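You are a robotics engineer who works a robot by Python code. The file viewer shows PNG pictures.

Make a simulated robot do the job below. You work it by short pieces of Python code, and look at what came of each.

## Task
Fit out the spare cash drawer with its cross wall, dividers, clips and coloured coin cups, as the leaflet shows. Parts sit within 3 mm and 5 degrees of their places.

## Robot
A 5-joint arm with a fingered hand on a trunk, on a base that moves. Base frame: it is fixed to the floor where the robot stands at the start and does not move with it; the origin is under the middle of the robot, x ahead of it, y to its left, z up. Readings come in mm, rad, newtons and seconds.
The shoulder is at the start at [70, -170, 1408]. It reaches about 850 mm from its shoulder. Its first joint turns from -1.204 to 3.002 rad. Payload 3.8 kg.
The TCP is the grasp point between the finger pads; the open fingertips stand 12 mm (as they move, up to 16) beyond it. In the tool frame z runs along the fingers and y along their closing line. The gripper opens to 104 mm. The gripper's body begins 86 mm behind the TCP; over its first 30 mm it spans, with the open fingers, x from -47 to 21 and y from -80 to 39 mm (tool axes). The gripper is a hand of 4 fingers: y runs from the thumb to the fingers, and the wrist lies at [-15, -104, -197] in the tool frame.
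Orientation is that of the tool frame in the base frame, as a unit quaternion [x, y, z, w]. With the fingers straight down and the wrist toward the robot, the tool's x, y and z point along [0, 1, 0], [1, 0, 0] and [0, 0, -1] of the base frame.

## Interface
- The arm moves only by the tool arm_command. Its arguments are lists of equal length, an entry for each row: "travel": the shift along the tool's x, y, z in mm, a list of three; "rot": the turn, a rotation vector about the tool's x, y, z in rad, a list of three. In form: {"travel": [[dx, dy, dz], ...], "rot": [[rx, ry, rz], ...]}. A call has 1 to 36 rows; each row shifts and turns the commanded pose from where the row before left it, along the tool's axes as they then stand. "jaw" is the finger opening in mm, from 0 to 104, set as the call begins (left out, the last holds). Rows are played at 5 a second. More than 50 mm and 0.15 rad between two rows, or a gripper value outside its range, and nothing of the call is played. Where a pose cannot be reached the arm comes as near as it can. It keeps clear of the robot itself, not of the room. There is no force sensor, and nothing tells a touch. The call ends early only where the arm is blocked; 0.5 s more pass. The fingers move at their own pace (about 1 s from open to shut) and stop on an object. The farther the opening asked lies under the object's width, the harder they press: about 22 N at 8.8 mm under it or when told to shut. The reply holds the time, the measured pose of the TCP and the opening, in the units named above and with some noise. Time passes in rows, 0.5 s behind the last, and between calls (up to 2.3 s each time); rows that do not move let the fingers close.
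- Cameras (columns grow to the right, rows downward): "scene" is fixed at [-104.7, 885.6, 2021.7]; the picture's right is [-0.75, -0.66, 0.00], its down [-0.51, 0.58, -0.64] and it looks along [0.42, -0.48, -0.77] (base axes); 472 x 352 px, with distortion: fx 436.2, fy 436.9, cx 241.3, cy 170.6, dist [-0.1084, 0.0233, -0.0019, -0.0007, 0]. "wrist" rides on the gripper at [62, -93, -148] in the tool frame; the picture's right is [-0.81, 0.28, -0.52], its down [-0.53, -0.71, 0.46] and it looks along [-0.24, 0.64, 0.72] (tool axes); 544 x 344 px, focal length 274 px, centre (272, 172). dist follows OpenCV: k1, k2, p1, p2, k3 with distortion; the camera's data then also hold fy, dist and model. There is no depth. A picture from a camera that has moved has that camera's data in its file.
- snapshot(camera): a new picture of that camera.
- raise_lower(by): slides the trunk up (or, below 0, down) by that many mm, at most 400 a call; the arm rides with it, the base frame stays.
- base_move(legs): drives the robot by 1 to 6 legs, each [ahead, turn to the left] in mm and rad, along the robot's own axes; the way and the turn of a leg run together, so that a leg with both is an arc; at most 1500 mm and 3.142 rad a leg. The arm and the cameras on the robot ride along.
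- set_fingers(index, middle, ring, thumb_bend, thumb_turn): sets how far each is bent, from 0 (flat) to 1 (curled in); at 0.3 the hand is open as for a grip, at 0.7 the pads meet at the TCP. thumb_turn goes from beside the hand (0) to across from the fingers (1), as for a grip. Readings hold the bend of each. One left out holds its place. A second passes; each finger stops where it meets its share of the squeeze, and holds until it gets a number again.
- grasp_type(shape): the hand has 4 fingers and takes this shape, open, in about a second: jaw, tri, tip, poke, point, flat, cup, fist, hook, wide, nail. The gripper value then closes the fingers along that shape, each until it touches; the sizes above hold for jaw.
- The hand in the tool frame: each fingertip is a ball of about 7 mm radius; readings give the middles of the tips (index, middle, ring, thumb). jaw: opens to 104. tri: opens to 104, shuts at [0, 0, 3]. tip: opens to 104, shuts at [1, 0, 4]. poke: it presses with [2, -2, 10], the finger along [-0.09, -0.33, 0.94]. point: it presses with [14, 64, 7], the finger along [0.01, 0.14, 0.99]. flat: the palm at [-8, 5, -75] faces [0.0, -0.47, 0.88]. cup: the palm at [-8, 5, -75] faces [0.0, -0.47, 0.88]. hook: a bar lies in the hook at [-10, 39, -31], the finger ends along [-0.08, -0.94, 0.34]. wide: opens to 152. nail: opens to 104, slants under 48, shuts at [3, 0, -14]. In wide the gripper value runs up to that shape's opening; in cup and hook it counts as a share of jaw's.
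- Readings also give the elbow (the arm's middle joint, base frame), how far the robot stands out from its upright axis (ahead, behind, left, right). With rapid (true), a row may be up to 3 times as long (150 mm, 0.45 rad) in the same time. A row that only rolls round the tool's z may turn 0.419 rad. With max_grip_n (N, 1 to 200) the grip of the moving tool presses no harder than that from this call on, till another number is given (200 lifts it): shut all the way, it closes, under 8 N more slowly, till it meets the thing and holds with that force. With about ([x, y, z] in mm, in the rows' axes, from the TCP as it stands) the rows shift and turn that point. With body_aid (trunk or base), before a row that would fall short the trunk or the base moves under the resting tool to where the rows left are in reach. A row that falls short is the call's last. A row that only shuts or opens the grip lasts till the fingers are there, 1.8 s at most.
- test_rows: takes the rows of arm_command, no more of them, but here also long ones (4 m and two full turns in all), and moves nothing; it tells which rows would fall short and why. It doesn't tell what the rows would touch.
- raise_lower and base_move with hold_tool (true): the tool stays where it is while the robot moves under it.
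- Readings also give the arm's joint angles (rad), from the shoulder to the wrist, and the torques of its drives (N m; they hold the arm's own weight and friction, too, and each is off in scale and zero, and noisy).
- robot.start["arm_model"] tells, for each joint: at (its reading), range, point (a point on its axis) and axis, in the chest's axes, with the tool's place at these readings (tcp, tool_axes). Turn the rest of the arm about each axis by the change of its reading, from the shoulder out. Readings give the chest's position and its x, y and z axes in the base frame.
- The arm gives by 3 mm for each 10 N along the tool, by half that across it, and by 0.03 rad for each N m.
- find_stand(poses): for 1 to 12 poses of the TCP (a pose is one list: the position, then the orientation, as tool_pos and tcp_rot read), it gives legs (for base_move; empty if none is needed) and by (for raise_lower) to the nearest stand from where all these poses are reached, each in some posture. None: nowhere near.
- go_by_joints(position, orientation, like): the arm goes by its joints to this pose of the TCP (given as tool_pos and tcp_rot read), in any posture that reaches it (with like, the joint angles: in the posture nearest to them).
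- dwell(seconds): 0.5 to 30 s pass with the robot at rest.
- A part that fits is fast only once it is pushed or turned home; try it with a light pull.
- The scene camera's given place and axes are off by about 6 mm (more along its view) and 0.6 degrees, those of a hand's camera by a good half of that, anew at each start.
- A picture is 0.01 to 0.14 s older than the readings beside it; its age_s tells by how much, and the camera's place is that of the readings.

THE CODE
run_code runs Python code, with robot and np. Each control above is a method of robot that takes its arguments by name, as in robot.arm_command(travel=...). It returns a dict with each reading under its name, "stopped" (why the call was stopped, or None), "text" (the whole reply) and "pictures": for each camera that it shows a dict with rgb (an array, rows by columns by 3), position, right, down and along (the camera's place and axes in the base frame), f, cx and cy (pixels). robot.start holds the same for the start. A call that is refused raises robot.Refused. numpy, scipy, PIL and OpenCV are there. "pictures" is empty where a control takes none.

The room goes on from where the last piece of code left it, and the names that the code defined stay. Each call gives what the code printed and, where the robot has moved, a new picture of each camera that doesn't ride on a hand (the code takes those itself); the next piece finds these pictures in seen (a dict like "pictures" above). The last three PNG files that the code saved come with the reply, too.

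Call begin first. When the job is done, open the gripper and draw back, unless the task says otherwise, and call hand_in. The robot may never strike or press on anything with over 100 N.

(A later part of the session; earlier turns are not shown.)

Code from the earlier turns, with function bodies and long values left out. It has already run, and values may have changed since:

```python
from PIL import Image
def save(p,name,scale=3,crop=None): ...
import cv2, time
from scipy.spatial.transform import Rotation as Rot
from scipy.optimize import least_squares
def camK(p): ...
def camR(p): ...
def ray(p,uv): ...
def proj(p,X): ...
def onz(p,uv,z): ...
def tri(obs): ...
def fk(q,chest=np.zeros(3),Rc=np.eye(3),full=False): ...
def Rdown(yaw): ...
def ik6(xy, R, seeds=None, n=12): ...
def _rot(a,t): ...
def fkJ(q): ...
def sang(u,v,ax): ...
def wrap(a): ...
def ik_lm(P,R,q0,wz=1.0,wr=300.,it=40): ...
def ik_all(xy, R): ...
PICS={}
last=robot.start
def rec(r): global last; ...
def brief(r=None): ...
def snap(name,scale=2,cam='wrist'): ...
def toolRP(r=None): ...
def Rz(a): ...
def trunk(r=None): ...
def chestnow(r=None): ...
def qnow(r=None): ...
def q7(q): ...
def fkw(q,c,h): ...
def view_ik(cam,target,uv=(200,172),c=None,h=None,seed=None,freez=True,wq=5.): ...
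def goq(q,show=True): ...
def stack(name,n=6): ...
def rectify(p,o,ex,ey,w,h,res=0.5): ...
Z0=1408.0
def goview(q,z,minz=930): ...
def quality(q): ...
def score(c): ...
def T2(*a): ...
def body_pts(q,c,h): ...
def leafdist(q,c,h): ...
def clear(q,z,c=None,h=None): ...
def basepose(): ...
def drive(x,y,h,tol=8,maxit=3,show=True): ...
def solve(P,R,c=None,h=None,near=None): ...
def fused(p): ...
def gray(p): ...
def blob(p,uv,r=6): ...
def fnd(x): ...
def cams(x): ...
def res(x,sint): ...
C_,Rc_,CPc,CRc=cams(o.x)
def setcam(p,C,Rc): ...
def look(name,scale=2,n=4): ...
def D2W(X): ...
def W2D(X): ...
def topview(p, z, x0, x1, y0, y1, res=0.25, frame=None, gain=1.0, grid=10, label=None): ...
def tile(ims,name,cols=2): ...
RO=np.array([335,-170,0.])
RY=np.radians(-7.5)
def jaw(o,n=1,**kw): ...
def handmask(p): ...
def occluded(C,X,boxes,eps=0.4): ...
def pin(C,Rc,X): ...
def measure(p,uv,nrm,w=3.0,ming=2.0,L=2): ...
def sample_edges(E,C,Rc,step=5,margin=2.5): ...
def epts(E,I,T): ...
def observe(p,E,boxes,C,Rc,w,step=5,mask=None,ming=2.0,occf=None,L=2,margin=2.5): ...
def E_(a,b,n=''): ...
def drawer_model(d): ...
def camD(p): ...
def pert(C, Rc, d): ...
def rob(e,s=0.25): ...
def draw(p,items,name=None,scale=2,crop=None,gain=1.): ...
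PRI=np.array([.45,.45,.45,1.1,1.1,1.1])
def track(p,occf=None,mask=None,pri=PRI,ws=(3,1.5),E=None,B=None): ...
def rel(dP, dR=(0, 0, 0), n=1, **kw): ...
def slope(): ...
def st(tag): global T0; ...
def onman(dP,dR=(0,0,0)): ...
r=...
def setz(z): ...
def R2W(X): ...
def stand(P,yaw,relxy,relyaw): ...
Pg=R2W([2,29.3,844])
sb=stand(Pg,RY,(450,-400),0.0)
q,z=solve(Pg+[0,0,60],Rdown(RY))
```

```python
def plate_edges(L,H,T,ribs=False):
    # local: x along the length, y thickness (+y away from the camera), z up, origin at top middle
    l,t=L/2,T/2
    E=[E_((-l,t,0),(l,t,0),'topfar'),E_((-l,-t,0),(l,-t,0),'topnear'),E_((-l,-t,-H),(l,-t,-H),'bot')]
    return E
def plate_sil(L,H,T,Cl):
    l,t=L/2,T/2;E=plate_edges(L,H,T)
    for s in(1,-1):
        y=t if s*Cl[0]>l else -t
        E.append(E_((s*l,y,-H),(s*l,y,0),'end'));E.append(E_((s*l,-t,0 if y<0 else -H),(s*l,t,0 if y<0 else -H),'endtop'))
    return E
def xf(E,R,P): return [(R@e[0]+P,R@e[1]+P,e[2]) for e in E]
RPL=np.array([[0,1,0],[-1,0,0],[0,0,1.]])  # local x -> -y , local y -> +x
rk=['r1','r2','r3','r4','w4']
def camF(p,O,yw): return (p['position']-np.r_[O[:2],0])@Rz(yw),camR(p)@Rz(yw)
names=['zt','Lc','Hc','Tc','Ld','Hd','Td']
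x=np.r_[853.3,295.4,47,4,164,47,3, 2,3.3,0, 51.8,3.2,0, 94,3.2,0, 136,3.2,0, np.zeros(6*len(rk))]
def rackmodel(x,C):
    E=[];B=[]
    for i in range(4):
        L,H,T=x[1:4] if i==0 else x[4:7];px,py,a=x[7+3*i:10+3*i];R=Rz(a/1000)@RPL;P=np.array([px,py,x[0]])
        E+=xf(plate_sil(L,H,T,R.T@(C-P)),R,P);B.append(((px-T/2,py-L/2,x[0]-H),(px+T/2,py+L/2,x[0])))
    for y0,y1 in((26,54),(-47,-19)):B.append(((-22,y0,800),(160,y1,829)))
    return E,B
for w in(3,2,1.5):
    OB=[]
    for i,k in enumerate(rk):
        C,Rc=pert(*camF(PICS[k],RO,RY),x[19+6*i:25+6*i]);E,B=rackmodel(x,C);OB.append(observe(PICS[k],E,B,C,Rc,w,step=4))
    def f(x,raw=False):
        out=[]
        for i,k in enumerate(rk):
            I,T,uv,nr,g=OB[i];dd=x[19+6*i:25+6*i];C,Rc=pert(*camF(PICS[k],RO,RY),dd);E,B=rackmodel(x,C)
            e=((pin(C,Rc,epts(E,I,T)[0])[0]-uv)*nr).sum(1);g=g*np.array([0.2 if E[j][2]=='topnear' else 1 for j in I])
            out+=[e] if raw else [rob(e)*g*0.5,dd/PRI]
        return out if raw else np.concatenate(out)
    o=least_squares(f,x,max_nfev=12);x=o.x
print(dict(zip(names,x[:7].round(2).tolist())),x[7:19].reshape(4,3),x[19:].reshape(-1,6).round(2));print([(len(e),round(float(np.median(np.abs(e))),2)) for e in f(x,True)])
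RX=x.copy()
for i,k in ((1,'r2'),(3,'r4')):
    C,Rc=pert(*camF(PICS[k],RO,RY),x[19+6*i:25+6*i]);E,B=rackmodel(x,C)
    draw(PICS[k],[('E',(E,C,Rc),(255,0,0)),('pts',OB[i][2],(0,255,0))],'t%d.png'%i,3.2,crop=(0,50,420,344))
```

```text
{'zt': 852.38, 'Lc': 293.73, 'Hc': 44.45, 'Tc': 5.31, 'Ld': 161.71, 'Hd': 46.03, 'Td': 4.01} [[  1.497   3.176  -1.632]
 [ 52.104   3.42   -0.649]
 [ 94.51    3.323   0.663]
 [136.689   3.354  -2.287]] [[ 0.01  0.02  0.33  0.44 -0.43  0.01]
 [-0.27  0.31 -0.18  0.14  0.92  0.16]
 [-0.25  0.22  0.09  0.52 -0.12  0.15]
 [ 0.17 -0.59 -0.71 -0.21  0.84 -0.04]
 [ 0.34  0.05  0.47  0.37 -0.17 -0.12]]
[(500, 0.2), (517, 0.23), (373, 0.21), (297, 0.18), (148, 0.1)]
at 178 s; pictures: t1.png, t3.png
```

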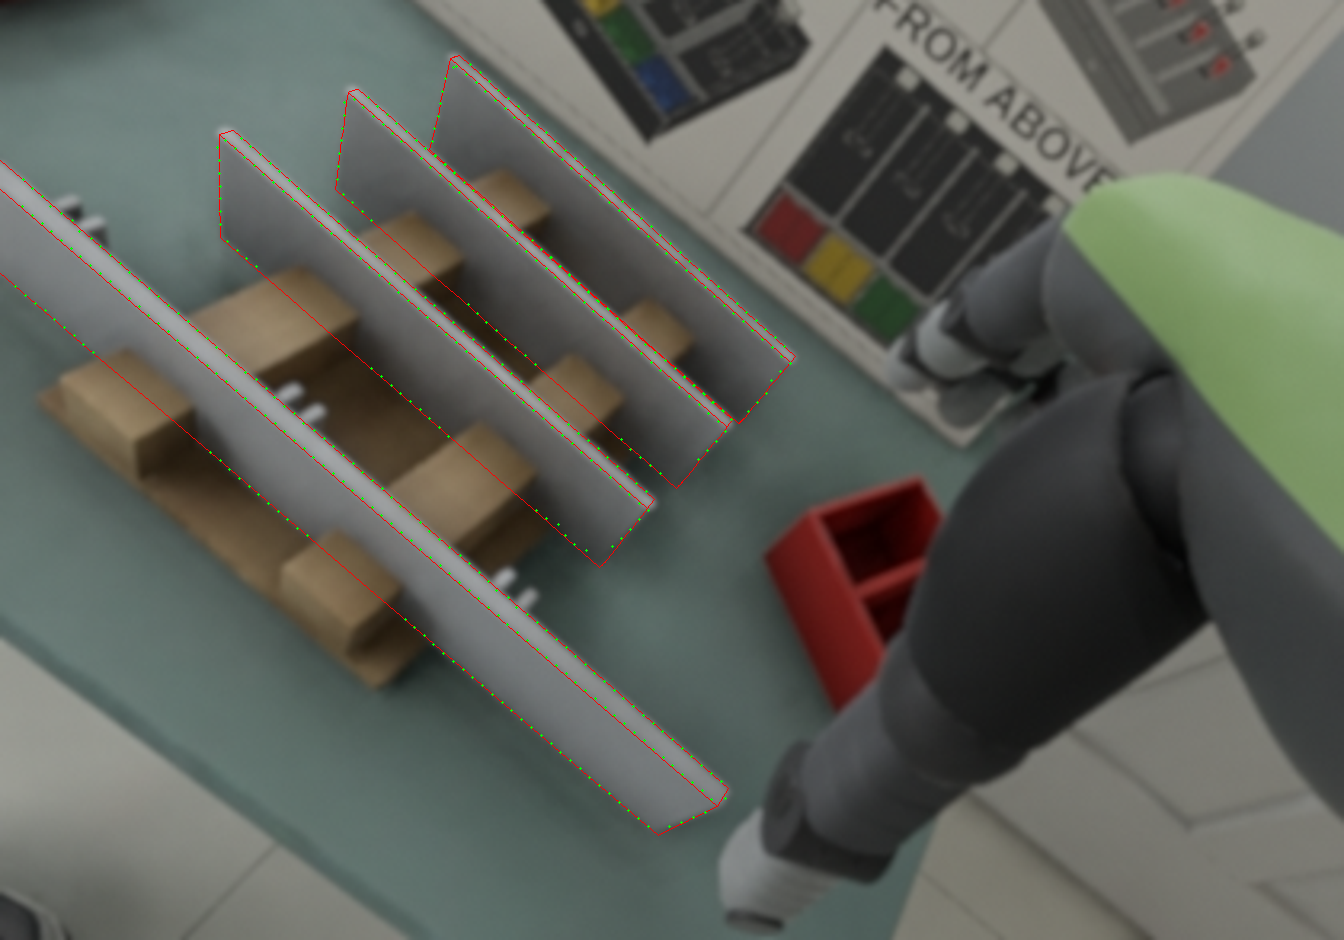

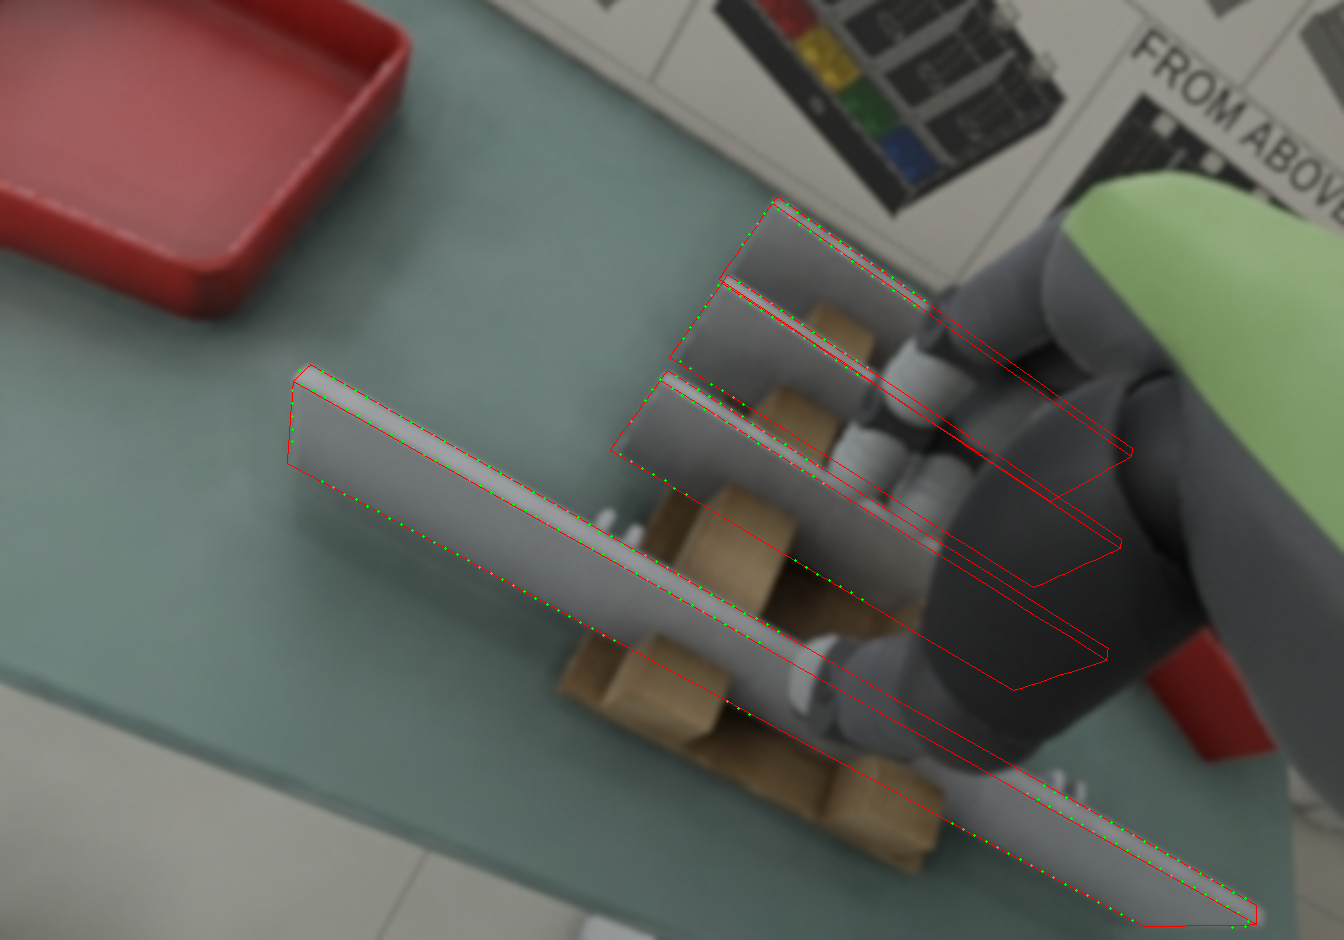

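```python
def crop(p,box,scale=8,gain=1.,lo=None,hi=None):
    a=p['rgb'][box[1]:box[3],box[0]:box[2]].astype(float)
    lo=np.percentile(a,0.5) if lo is None else lo;hi=np.percentile(a,99.8) if hi is None else hi
    a=np.clip((a-lo)/(hi-lo)*255,0,255).astype(np.uint8)
    return Image.fromarray(a).resize((int(a.shape[1]*scale),int(a.shape[0]*scale)),Image.BICUBIC)
tile([crop(PICS['r4'],(80,155,140,215)),crop(PICS['r2'],(180,265,240,325)),crop(PICS['r1'],(140,275,200,335)),crop(PICS['r2'],(55,80,115,140)),crop(PICS['r2'],(160,180,220,240)),crop(PICS['w4'],(85,240,145,300))],'t1.png',3)
# side view of the near face of the cross wall and of the first divider
def faceview(p,x,y0,y1,z0,z1,res=0.1,O=RO,yw=RY):
    Z=Rz(yw);o=Z@np.array([x,y1,0])+np.r_[O[:2],z1];return Image.fromarray(rectify(p,o,-Z[:,1],np.array([0,0,-1.]),y1-y0,z1-z0,res))
tile([faceview(PICS['r4'],-0.5,120,160,800,860),faceview(PICS['r2'],-0.5,-155,-115,800,860),faceview(PICS['r2'],50.5,55,95,800,860),faceview(PICS['r2'],50.5,-90,-50,800,860)],'t2.png',4)
```

```text
at 178 s; pictures: t1.png, t2.png
```

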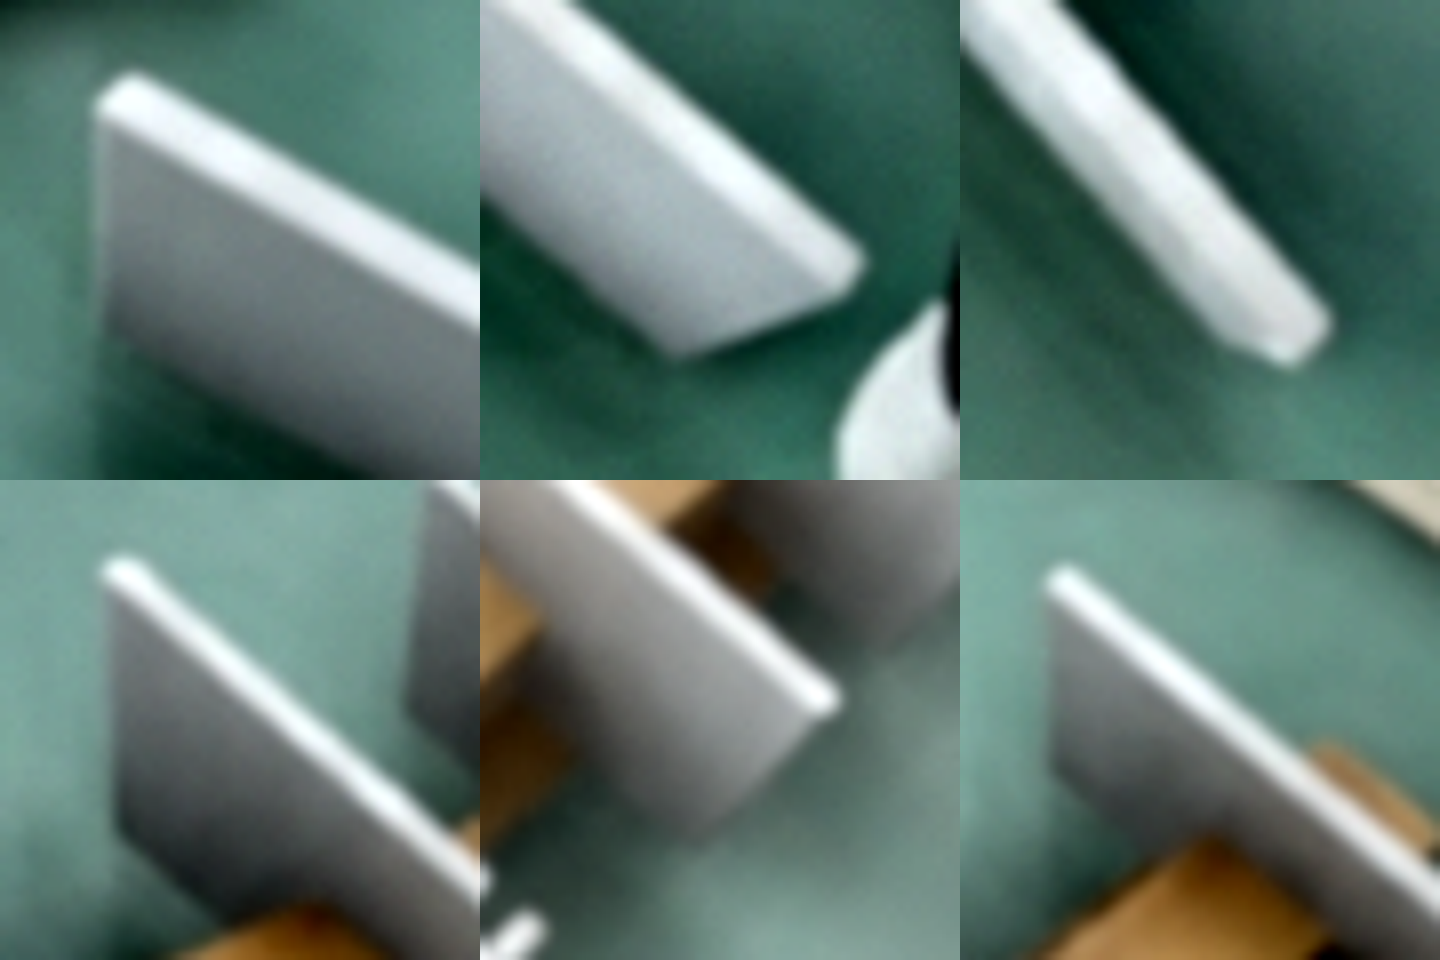

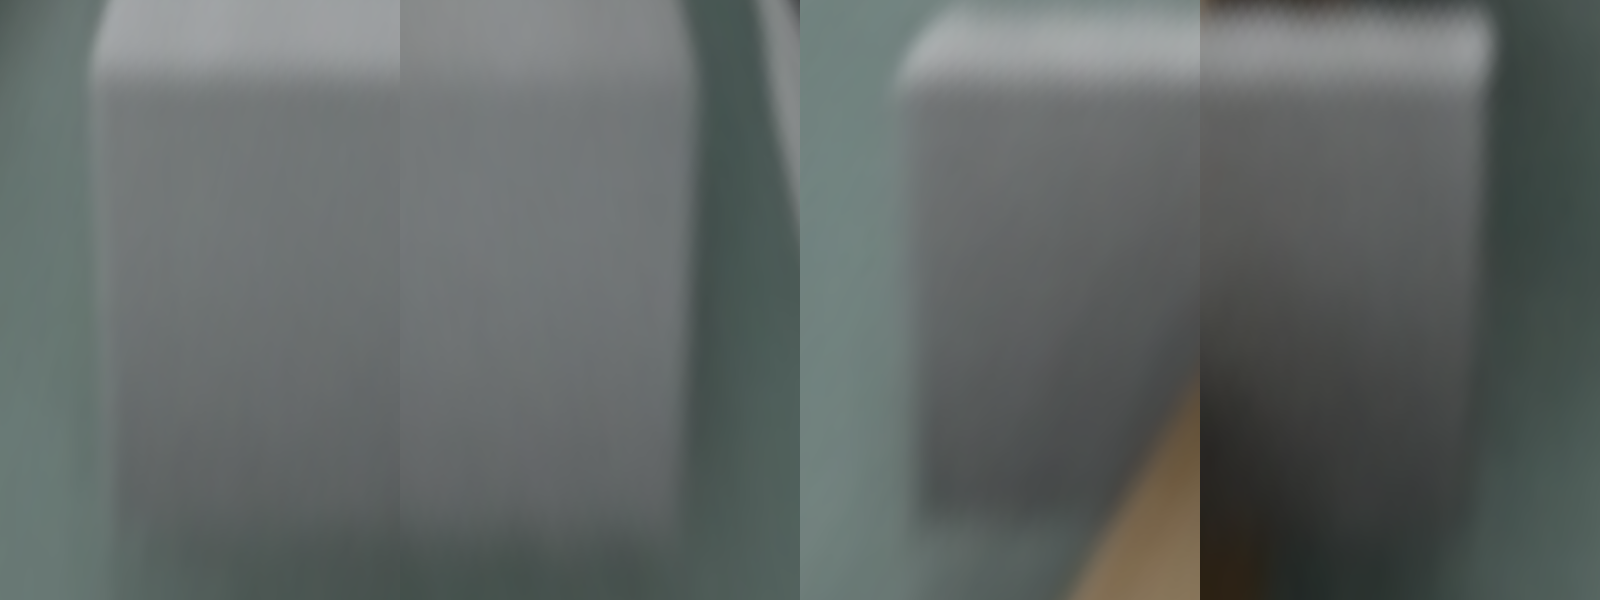

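```python
def plate_sil(dim,Cl):
    L,H,T,Lb,Tb=dim;l,t,lb,tb=L/2,T/2,Lb/2,Tb/2
    E=[E_((-l,t,0),(l,t,0),'topfar'),E_((-l,-t,0),(l,-t,0),'topnear'),E_((-lb,-tb,-H),(lb,-tb,-H),'bot')]
    for s in(1,-1):
        f=1 if s*Cl[0]>l+(l-lb)/H*Cl[2] else -1
        E.append(E_((s*lb,f*tb,-H),(s*l,f*t,0),'end'))
        E.append(E_((s*l,-t,0),(s*l,t,0),'endtop') if f<0 else E_((s*lb,-tb,-H),(s*lb,tb,-H),'endtop'))
    return E
x=np.r_[852.6,296,46,4.8,292,3,164,46,3.5,160,2,RX[7:19], RX[19:]];NP=23
def rackmodel(x,C):
    E=[];B=[]
    for i in range(4):
        dim=x[1:6] if i==0 else x[6:11];px,py,a=x[11+3*i:14+3*i];R=Rz(a/1000)@RPL;P=np.array([px,py,x[0]]);L,H,T=dim[:3]
        E+=xf(plate_sil(dim,R.T@(C-P)),R,P);B.append(((px-.8,py-L/2+2,x[0]-H),(px+.8,py+L/2-2,x[0])))
    for y0,y1 in((26,54),(-47,-19)):B.append(((-22,y0,800),(160,y1,829)))
    return E,B
for w in(2,1.5):
    OB=[]
    for i,k in enumerate(rk):
        C,Rc=pert(*camF(PICS[k],RO,RY),x[NP+6*i:NP+6+6*i]);E,B=rackmodel(x,C);OB.append(observe(PICS[k],E,B,C,Rc,w,step=4))
    def f(x,raw=False):
        out=[]
        for i,k in enumerate(rk):
            I,T,uv,nr,g=OB[i];dd=x[NP+6*i:NP+6+6*i];C,Rc=pert(*camF(PICS[k],RO,RY),dd);E,B=rackmodel(x,C)
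            e=((pin(C,Rc,epts(E,I,T)[0])[0]-uv)*nr).sum(1);g=g*np.array([0.3 if E[j][2]=='topnear' else 1 for j in I])
            out+=[e] if raw else [rob(e)*g*0.5,dd/PRI]
        return out if raw else np.concatenate(out)
    o=least_squares(f,x,max_nfev=12);x=o.x
print(x[:11].round(2),np.sqrt(np.diag(np.linalg.inv(o.jac.T@o.jac)))[:11],x[11:NP].reshape(4,3),x[NP:].reshape(-1,6).round(2),sep='\n');print([(len(e),round(float(np.median(np.abs(e))),2)) for e in f(x,True)])
RX=x.copy()
```

```text
[853.03 295.32  43.97   4.98 289.73   5.83 163.18  46.41   4.24 159.72   3.26]
[0.647 0.76  0.449 0.095 1.151 0.24  0.555 0.444 0.108 0.741 0.453]
[[  1.509   3.112  -1.626]
 [ 51.7     3.425  -0.676]
 [ 94.006   3.292   0.597]
 [136.098   3.293  -2.106]]
[[-0.07 -0.1   0.39  0.37 -0.21  0.04]
 [-0.18  0.25 -0.16  0.15  0.81  0.11]
 [-0.2   0.2  -0.01  0.4  -0.09  0.21]
 [ 0.28 -0.37 -0.64 -0.13  0.63 -0.05]
 [ 0.18  0.02  0.41  0.29 -0.05 -0.03]]
[(500, 0.1), (520, 0.12), (371, 0.15), (301, 0.12), (148, 0.17)]
at 178 s; pictures: none, as the robot has not moved
```

```python
def toolnow():
    p=look('tmp',0,n=1);return p['tool']
def W2R(X): return (np.array(X,float)-RO)@Rz(RY)
def adjust(Pw,Rw,cur=None,show=True):
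    # horizontal shift and turn by the arm alone; returns the height error left
    R,P=cur or toolnow();dR=Rot.from_matrix(Rw@R.T).as_rotvec();d=onman((Pw-P)[:2],dR)
    r=rel(d,dR)
    if show or r['stopped']:print('adjust',np.round(d,2),(dR*1000).round(1),r['stopped'])
    return r
def err(Pw,Rw,yw=0):
    R,P=toolnow();e=Rz(yw).T@(P-Pw);a=Rz(yw).T@Rot.from_matrix(R@Rw.T).as_rotvec()*1000;print('err',e.round(1),a.round(1),'trunk',trunk());return e,a
Pg=R2W([1.6,29.3,844]);Rg=Rdown(RY-0.001)
err(Pg,Rg,RY);adjust(Pg,Rg);e,a=err(Pg,Rg,RY)
rec(robot.raise_lower(by=-round(e[2]-22)));e,a=err(Pg,Rg,RY);look('g1')
```

```text
err [ 1.6  0.8 59.1] [1.3 1.1 4.7] trunk -129.0
adjust [-1.65 -0.62 -1.15] [-1.5 -0.9 -4.6] None
err [ 0.4  0.4 57.5] [ 1.1 -0.  -3.3] trunk -129.0
err [ 0.1  0.2 22.4] [ 1.5 -0.9 -3. ] trunk -165.0
at 183 s; pictures: scene, g1.png
```

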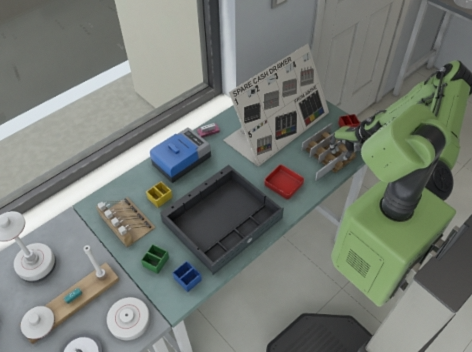

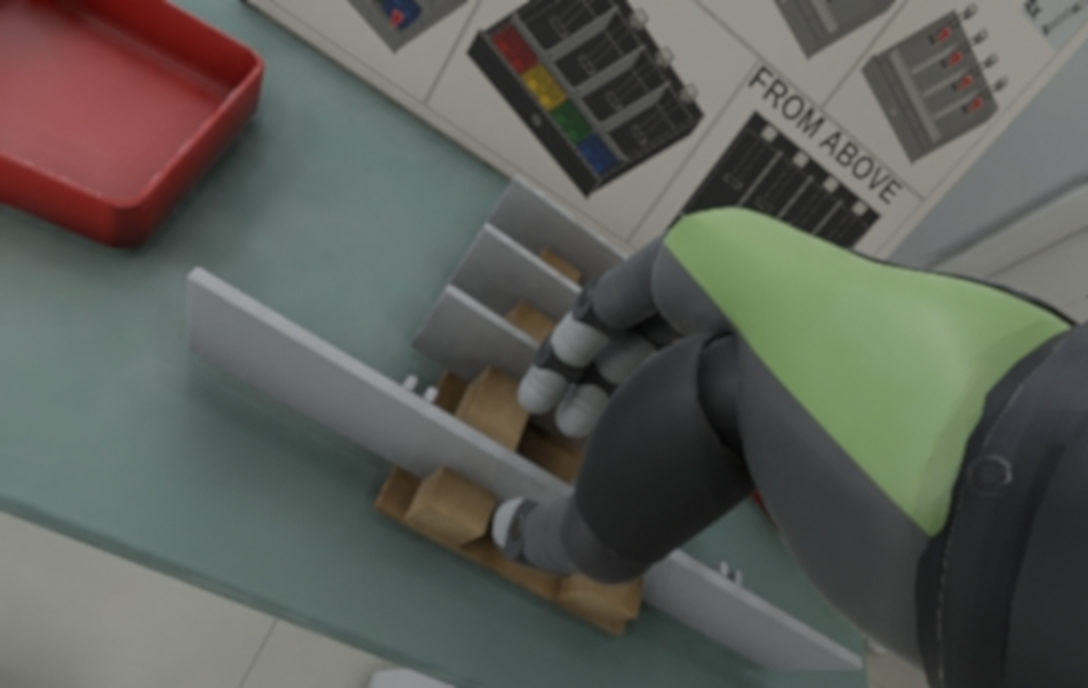

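```python
r=rec(robot.raise_lower(by=-22));print(r['stopped']);e,a=err(Pg,Rg,RY);look('g2')
jaw(14);jaw(0,n=5,max_grip_n=8);look('g3',0);jaw(0,n=5,max_grip_n=200);look('g4');err(Pg,Rg,RY);print(last['joint torques'])
```

```text
None
err [-0.2 -0.3 -0.1] [ 1.4  2.9 -4.1] trunk -187.0
jaw 14 -> 12.5 [0.69, 0.69, 0.97, 0.65, 1.0] [[8.4, 10.3, 3.5], [-9.0, 10.2, 3.0], [-25.1, -7.8, -57.8], [0.8, -8.7, 1.0]] None
jaw 0 -> 0.8 [0.7, 0.7, 0.99, 0.69, 1.0] [[8.8, 7.2, 4.0], [-9.2, 7.3, 4.9], [-24.9, -6.7, -61.3], [0.1, -7.9, 3.5]] None
jaw 0 -> 1.8 [0.7, 0.7, 1.0, 0.7, 1.0] [[6.5, 6.7, 4.5], [-14.1, 6.1, 3.0], [-24.8, -4.1, -65.0], [-2.5, -7.1, 3.0]] None
err [-0.3 -0.1  0.4] [ 1.5  0.6 -2.7] trunk -187.0
[8.4, 7.76, 0.07, -0.65, 0.08, -0.32, 0.13]
at 191 s; pictures: scene, g2.png, g4.png
```

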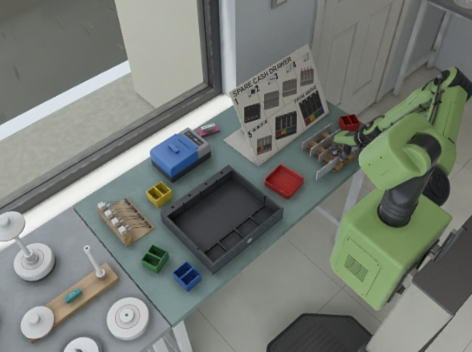

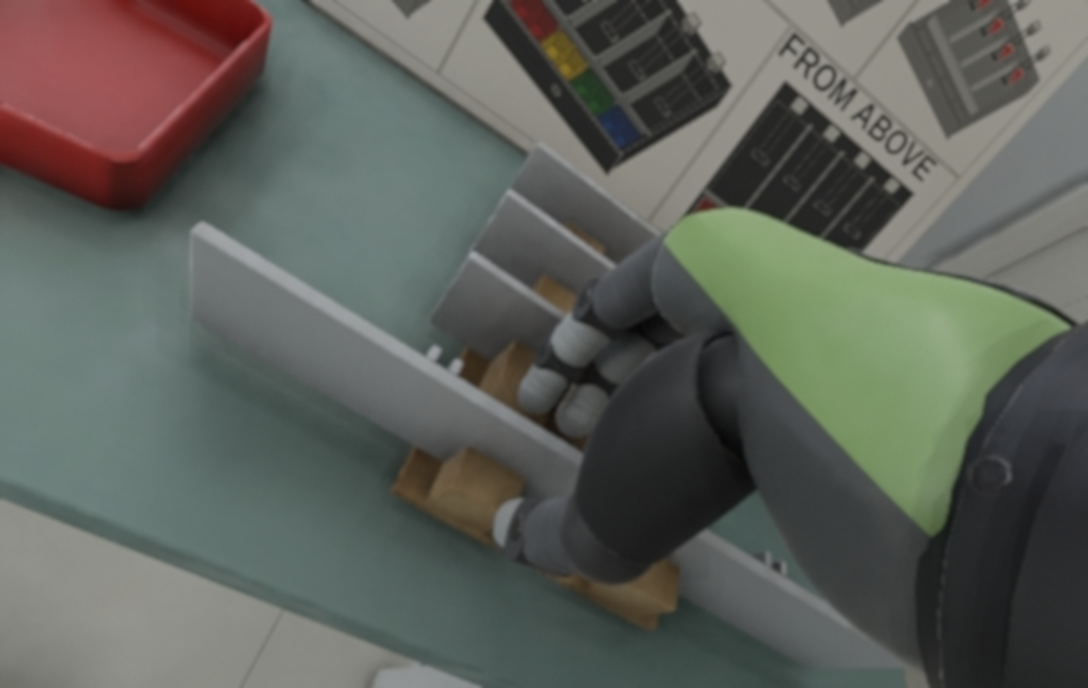

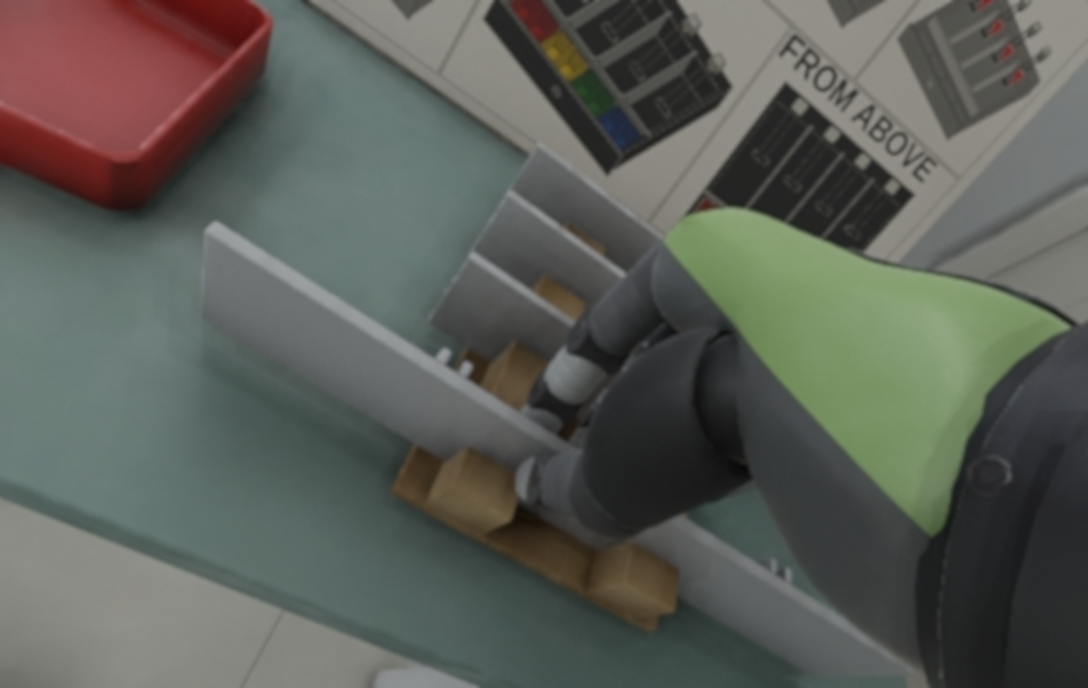

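```python
for i in range(3):
    rec(robot.dwell(seconds=2));print(last['opening'],last['bend'],last['fingertips'])
look('g5',0)
tile([crop(PICS[k],(80,95,330,290),2.6,lo=0,hi=200) for k in('g2','g3','g4','g5')],'t1.png',2)
```

```text
1.1 [0.7, 0.7, 1.0, 0.7, 1.0] [[6.5, 6.7, 4.5], [-9.7, 7.4, 2.8], [-24.8, -4.1, -65.0], [-2.3, -7.5, 2.8]]
1.1 [0.7, 0.7, 1.0, 0.7, 1.0] [[6.5, 6.7, 4.5], [-9.7, 7.4, 2.8], [-24.8, -4.1, -65.0], [-1.8, -6.2, 1.7]]
1.1 [0.7, 0.7, 1.0, 0.7, 1.0] [[6.5, 6.7, 4.5], [-9.7, 7.4, 2.8], [-24.8, -4.1, -65.0], [-2.3, -7.4, 3.2]]
at 198 s; pictures: scene, t1.png
```

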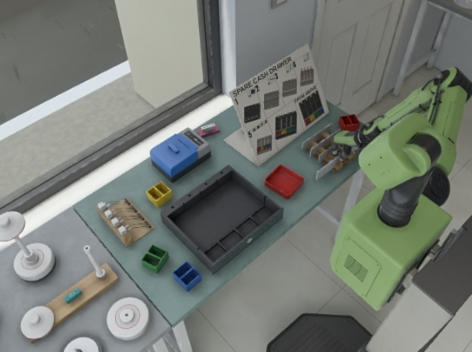

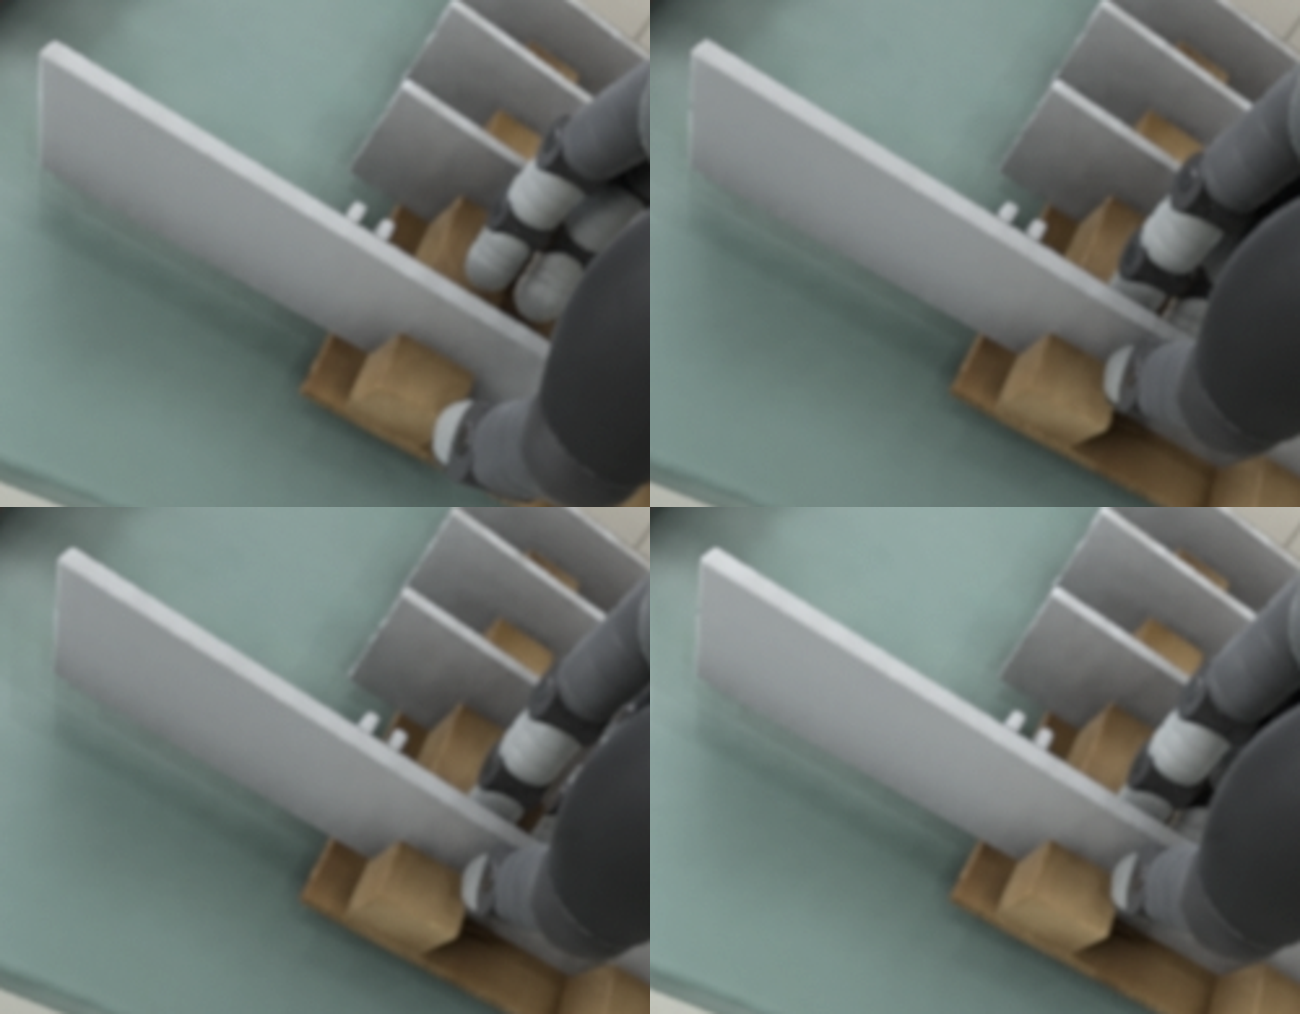

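```python
CWD=np.array([295.3,46.,4.4,291.,3.6]);DVD=np.array([163.6,46.,3.2,159.8,2.6])
RTP=np.diag([-1.,1,-1]);CT=CPc;RT=CRc  # camera in tool frame
def hpose(x): return Rot.from_rotvec(x[3:6]/1000).as_matrix()@RTP, x[:3]
def inhand(p,dim,x0,pri=(5,0.7,3,30,30,30),ws=(4,2,1.5),occf=None,xp=None,wt=dict(topnear=0.25,endtop=0.5),ming=1.5):
    x=np.array(x0,float);xp=x.copy() if xp is None else np.array(xp,float);pri=np.array(pri,float)
    def model(x):
        R,P=hpose(x);return xf(plate_sil(dim,R.T@(CT-P)),R,P)
    for w in ws:
        E=model(x);I,T,uv,nr,g=observe(p,E,[],CT,RT,w,step=3,occf=occf,ming=ming);g=g*np.array([wt.get(E[j][2],1) for j in I])
        def f(x):
            e=((pin(CT,RT,epts(model(x),I,T)[0])[0]-uv)*nr).sum(1);return np.r_[rob(e)*g*0.5,(x-xp)/pri]
        o=least_squares(f,x,max_nfev=15);x=o.x
    E=model(x);e=((pin(CT,RT,epts(E,I,T)[0])[0]-uv)*nr).sum(1)
    p['ih']=dict(x=x,E=E,uv=uv,med=np.median(np.abs(e)),n=len(e),sd=np.sqrt(np.diag(np.linalg.inv(o.jac.T@o.jac))));return p['ih']
x0=np.array([-26,0,-9,0,0,0.])
for k in('g2','g3','g4','g5'):
    h=inhand(PICS[k],CWD,x0 if k<'g4' else x0+[-3,0,0,0,0,0]);print(k,h['x'].round(1),h['sd'].round(1),h['n'],round(h['med'],2))
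jaw(16);jaw(0,n=5,max_grip_n=12)
for i in range(3):
    p=look('g6',0);h=inhand(p,CWD,h['x']);print(h['x'].round(1),h['n'],round(h['med'],2),last['fingertips']);rec(robot.dwell(seconds=2))
draw(p,[('E',(h['E'],CT,RT),(255,0,0)),('pts',h['uv'],(0,255,0))],'t1.png',3,crop=(60,80,500,344))
```

```text
g2 [-26.   -0.6 -10.6   4.8  -1.2  -3.4] [0.5 0.3 0.5 3.2 4.6 2.9] 287 0.25
g3 [-26.4  -0.5 -10.5  14.5   2.2  -2.9] [0.5 0.3 0.5 3.1 4.5 2.8] 320 0.28
g4 [-28.8  -0.6 -10.5   8.7   3.7   9.9] [0.5 0.4 0.5 3.1 4.5 2.9] 313 0.23
g5 [-28.9   0.1 -10.4  26.8   5.3  -2.2] [0.5 0.3 0.4 3.  4.2 2.6] 315 0.23
jaw 16 -> 16.2 [0.64, 0.64, 0.96, 0.64, 1.0] [[8.2, 15.7, 4.6], [-8.1, 15.2, 4.0], [-25.2, -7.2, -56.1], [-0.6, -16.1, 2.5]] None
jaw 0 -> 0.6 [0.7, 0.69, 1.0, 0.7, 1.0] [[8.2, 8.4, 4.1], [-9.3, 7.6, 4.3], [-25.4, -7.3, -63.7], [0.1, -7.1, 3.0]] None
[-28.1   0.2 -10.8  30.4   3.    0.5] 315 0.25 [[8.2, 8.4, 4.1], [-9.3, 7.6, 4.3], [-25.2, -5.0, -66.1], [0.1, -7.1, 3.0]]
[-28.2   0.  -10.7  27.5   2.5   1.3] 308 0.21 [[8.2, 8.4, 4.1], [-9.3, 7.6, 4.3], [-25.1, -3.1, -66.6], [0.1, -7.1, 3.0]]
[-28.   -0.3 -10.8  21.4   3.9  -0.7] 312 0.22 [[8.3, 6.7, 3.3], [-6.9, 6.5, 3.2], [-25.1, -3.1, -66.6], [0.6, -8.1, 3.0]]
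at 209 s; pictures: scene, t1.png
```

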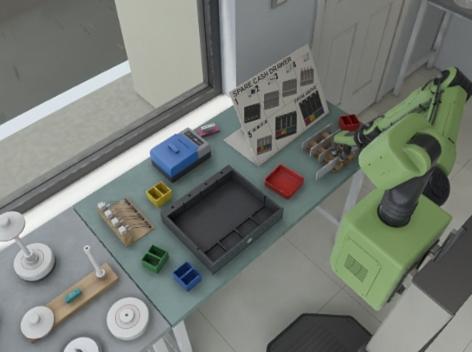

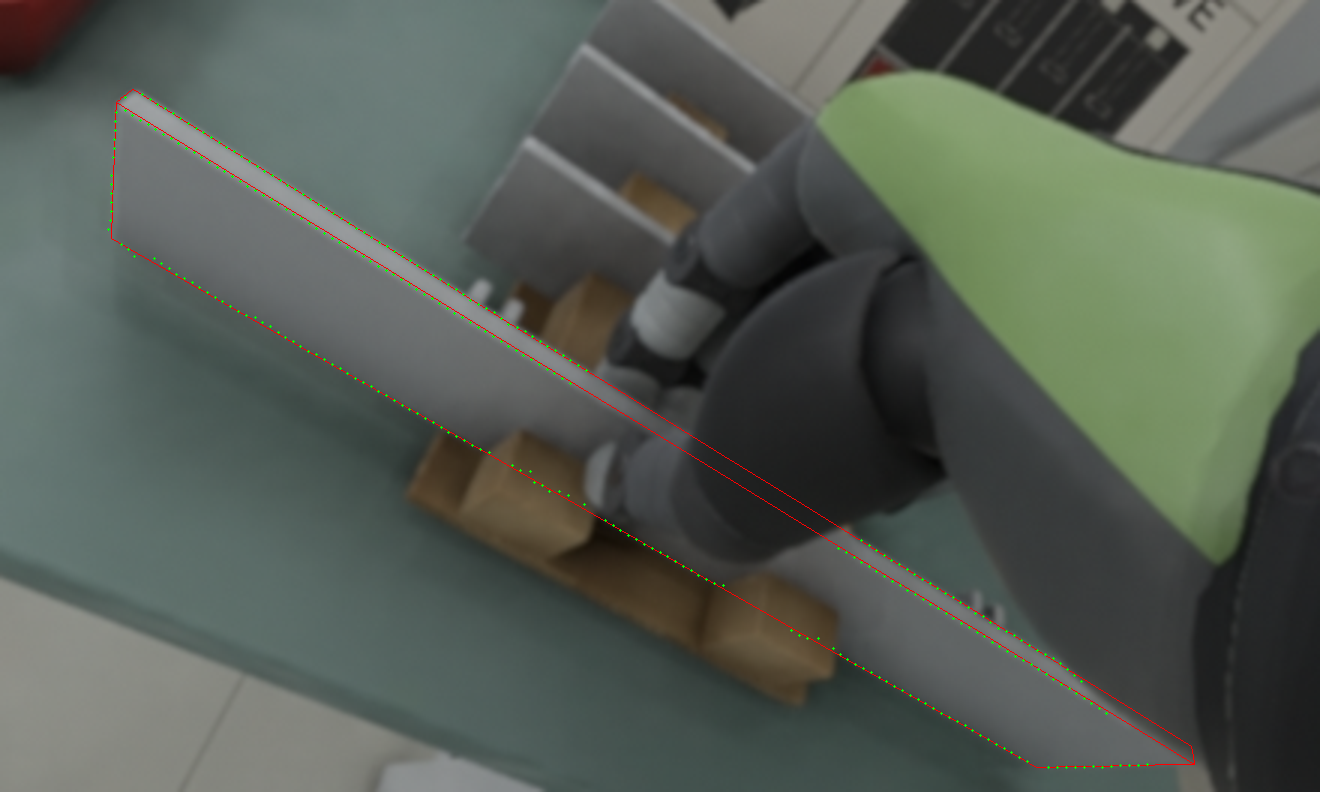

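```python
for by in (6,30,40):
    r=rec(robot.raise_lower(by=by));p=look('g7',0);h=inhand(p,CWD,h['x']);print(by,r['stopped'],h['x'].round(1),h['n'],round(h['med'],2),last['fingertips'])
for i in range(3):
    rec(robot.dwell(seconds=3));p=look('g7',0);h=inhand(p,CWD,h['x']);print(h['x'].round(1),h['n'],round(h['med'],2),last['fingertips'])
draw(p,[('pts',h['uv'],(0,255,0))],'t1.png',2.4)
```

```text
6 None [-24.5   1.7  -3.4 -10.8 -15.5  23.4] 240 0.64 [[8.9, 7.3, 3.8], [-7.5, 6.8, 4.4], [-25.1, -3.1, -66.6], [0.6, -8.1, 3.0]]
30 None [-18.9   3.8  -0.1  15.6 -48.5  56.1] 263 0.39 [[8.9, 7.3, 3.8], [-7.5, 6.8, 4.4], [-25.1, -3.1, -66.6], [0.6, -8.1, 3.0]]
40 None [-15.6   3.9   0.2  16.3 -71.   80.8] 266 0.24 [[8.9, 7.3, 3.8], [-7.5, 6.8, 4.4], [-25.1, -3.1, -66.6], [0.6, -8.1, 3.0]]
[-15.2   4.1   0.4  16.9 -73.3  82.1] 266 0.24 [[8.9, 7.3, 3.8], [-7.5, 6.8, 4.4], [-25.1, -3.1, -66.6], [0.6, -8.1, 3.0]]
[-14.7   3.8   1.3  -0.1 -76.3  85.4] 266 0.26 [[8.1, 6.8, 3.0], [-7.5, 6.8, 4.4], [-25.1, -3.1, -66.6], [0.6, -8.1, 3.0]]
[-16.8   4.3   1.8  12.3 -37.6  65.6] 273 0.24 [[9.8, 6.8, 2.9], [-7.5, 6.8, 4.4], [-25.1, -3.1, -66.6], [0.6, -8.1, 3.0]]
at 224 s; pictures: scene, t1.png
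```

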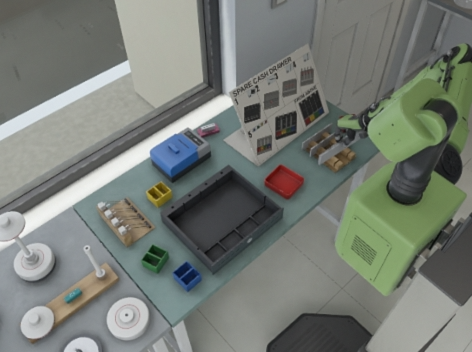

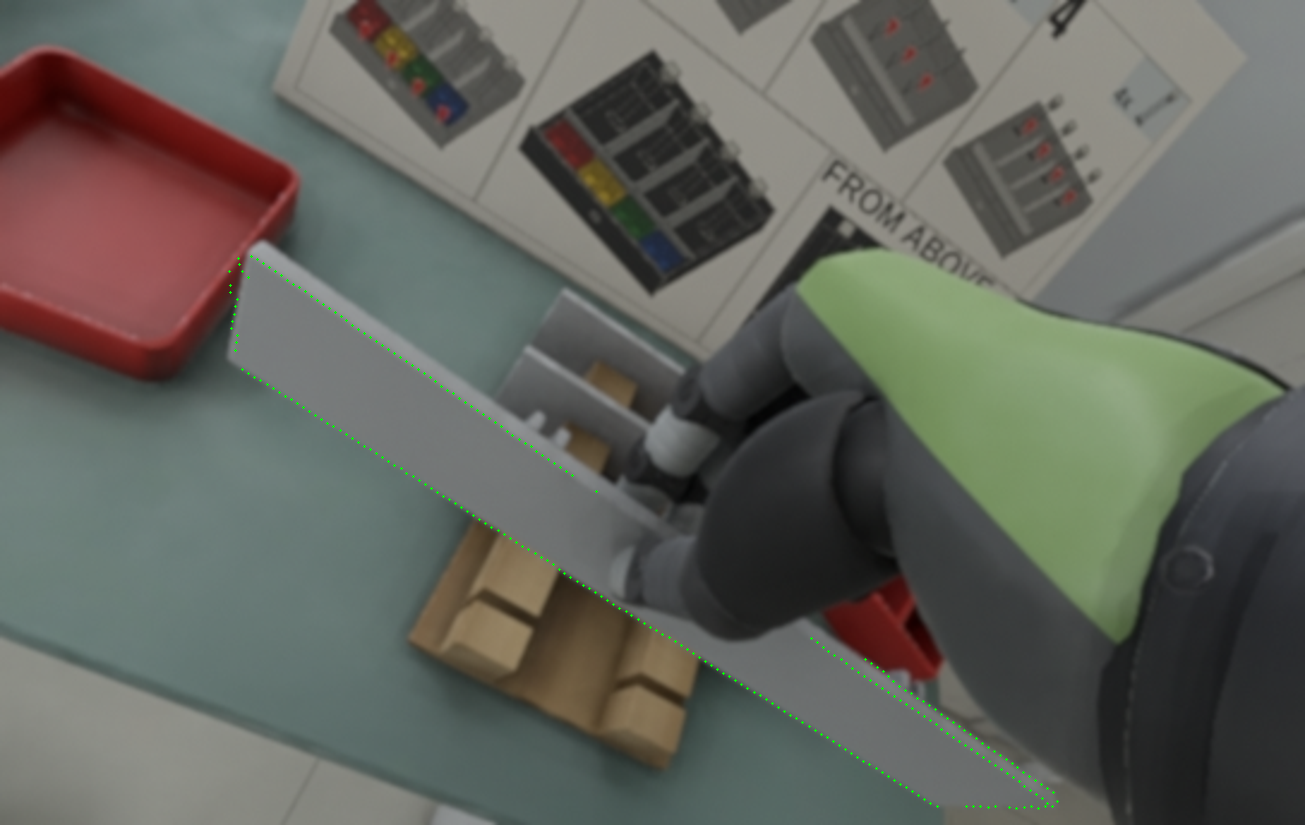

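```python
def edge_score(p,E,C,Rc,boxes=[],occf=None):
    I,T,uv,nr,g=observe(p,E,boxes,C,Rc,1.0,step=3,occf=occf,ming=1.5)
    if len(I)==0:return 0
    e=((pin(C,Rc,epts(E,I,T)[0])[0]-uv)*nr).sum(1)
    w=np.array([{'end':3,'endtop':3,'topnear':0.7}.get(E[j][2],1) for j in I])
    return (w*g*np.exp(-e**2/(2*0.4**2))).sum()
def inhand_ms(p,dim,x0,sd=(2,0.4,1.5,25,25,12),n=14,pri=(6,0.6,3,60,60,40),occf=None,xp=None):
    rng=np.random.default_rng(1);best=None;xp=np.array(x0 if xp is None else xp,float)
    for i in range(n):
        xs=np.array(x0,float)+(rng.normal(size=6)*sd if i else 0)
        try:h=inhand(p,dim,xs,pri=pri,ws=(3,2,1.5),xp=xp,occf=occf)
        except Exception as ex: continue
        h['score']=edge_score(p,h['E'],CT,RT,occf=occf)-0.5*(((h['x']-xp)/pri)**2).sum()
        if best is None or h['score']>best['score']:best=h
    p['ih']=best;return best
t0=time.time();h=inhand_ms(p,CWD,[-28,0,-10,20,0,0]);print(h['x'].round(1),h['sd'].round(1),h['score'],h['med'],time.time()-t0)
draw(p,[('E',(h['E'],CT,RT),(255,0,0)),('pts',h['uv'],(0,255,0))],'t1.png',3,crop=(60,80,500,344))
```

```text
[-28.4  -0.3  -7.9  26.8  83.6   3.9] [0.3 0.3 0.4 3.  3.1 1.9] 256.9441085569682 0.15711352679406745 3.2682015895843506
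at 224 s; pictures: t1.png
```

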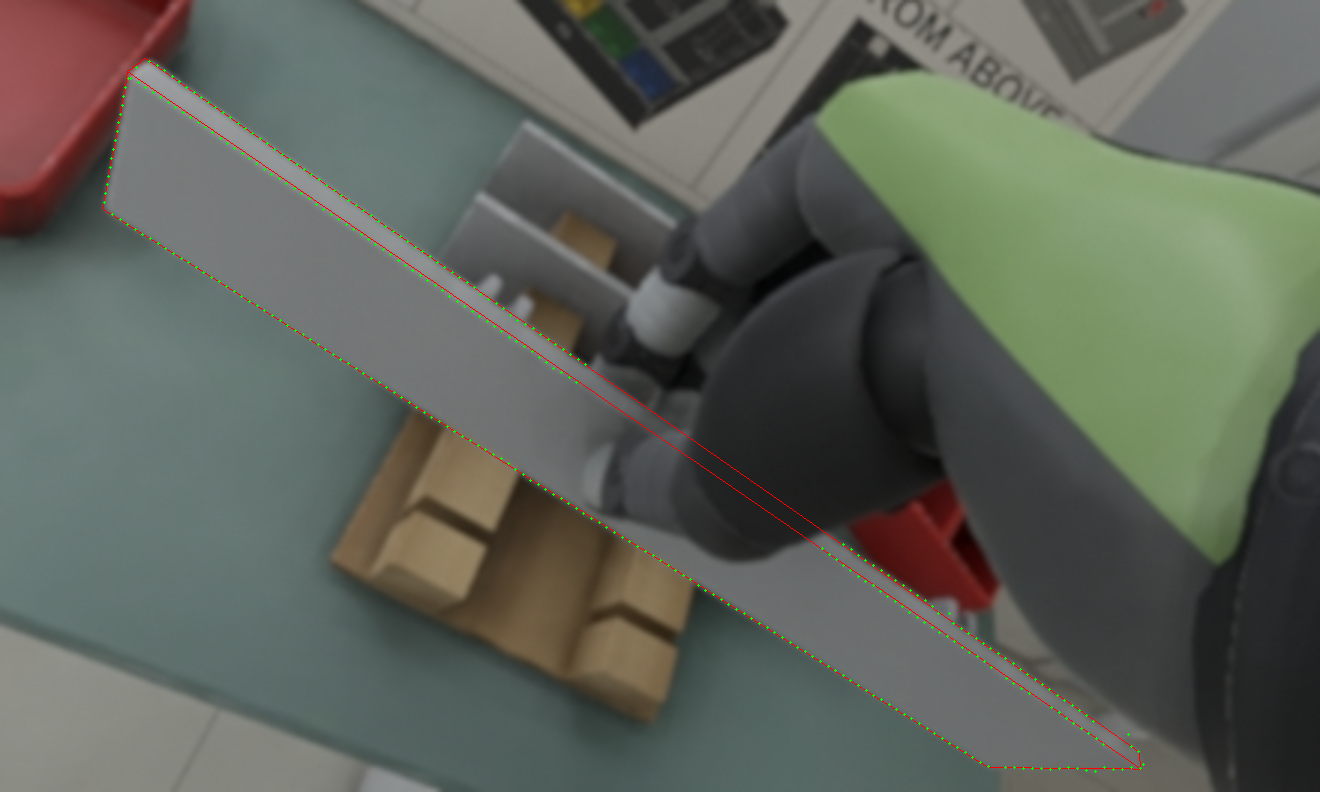

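```python
def ih(name='tmp',dim=None,ms=False,**kw):
    global HX
    p=look(name,0);dim=DIM if dim is None else dim
    h=inhand(p,dim,HX,pri=(6,0.6,3,60,60,40),ws=(3,2,1.5),xp=[HX[0],0,HX[2],HX[3],HX[4],0],**kw)
    if ms or h['med']>0.25 or np.abs(h['x']-HX)[:3].max()>1.2: h=inhand_ms(p,dim,HX,xp=[HX[0],0,HX[2],HX[3],HX[4],0],**kw)
    HX=h['x'];print('inhand',h['x'].round(1),h['n'],round(h['med'],2));return p
DIM=CWD;HX=h['x']
for i in range(5):
    rec(robot.dwell(seconds=6));p=ih();print(last['fingertips'])
```

```text
inhand [-27.3  -0.3  -6.2  20.5  55.5  59.9] 330 0.16
[[9.8, 6.8, 2.9], [-10.4, 5.6, 3.8], [-25.1, -3.1, -66.6], [0.6, -8.1, 3.0]]
inhand [-27.8  -0.4  -7.3  18.9  74.6  24.4] 338 0.19
[[9.8, 6.8, 2.9], [-7.9, 6.7, 4.4], [-25.1, -3.1, -66.6], [0.6, -8.1, 3.0]]
inhand [-27.5  -0.2  -6.6  19.2  75.6  33.3] 334 0.17
[[9.8, 6.8, 2.9], [-7.9, 6.7, 4.4], [-25.1, -3.1, -66.6], [0.9, -7.7, 2.8]]
inhand [-27.5  -0.1  -6.7  22.4  72.2  31.1] 334 0.15
[[9.8, 6.8, 2.9], [-7.9, 6.7, 4.4], [-25.1, -3.1, -66.6], [0.9, -7.7, 2.8]]
inhand [-27.4  -0.1  -6.8  22.6  71.6  31.5] 333 0.15
[[9.8, 6.8, 2.9], [-7.9, 6.7, 4.4], [-25.1, -3.1, -66.6], [0.9, -7.7, 2.8]]
at 257 s; pictures: scene
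```

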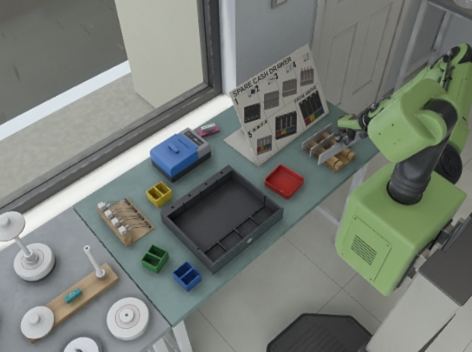

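```python
for i in range(3):
    rec(robot.dwell(seconds=3));p=ih()
rec(robot.raise_lower(by=150));p=ih();print(last['fingertips'])
for i in range(3):
    rel([0,0,0]);p=ih()
print(last['fingertips'],trunk())
```

```text
inhand [-27.7  -0.2  -6.9  20.2  75.6  24.8] 335 0.18
inhand [-27.8  -0.5  -7.4  19.   74.9  25.2] 339 0.17
inhand [-28.3  -0.2  -7.   35.   68.   42.7] 330 0.16
inhand [-28.2  -0.2  -7.6  31.9  79.5  16.8] 347 0.23
[[9.8, 6.7, 3.0], [-7.9, 6.7, 4.4], [-25.1, -3.1, -66.6], [0.8, -7.9, 2.9]]
inhand [-28.1  -0.1  -7.5  32.   79.2  17.1] 343 0.23
inhand [-28.2  -0.2  -7.6  31.9  79.2  17.1] 344 0.22
inhand [-28.2  -0.2  -7.6  31.8  79.8  16.7] 344 0.24
[[9.8, 6.7, 3.0], [-7.9, 6.7, 4.4], [-25.1, -3.1, -66.6], [0.8, -7.9, 2.9]] 39.0
at 273 s; pictures: scene
```

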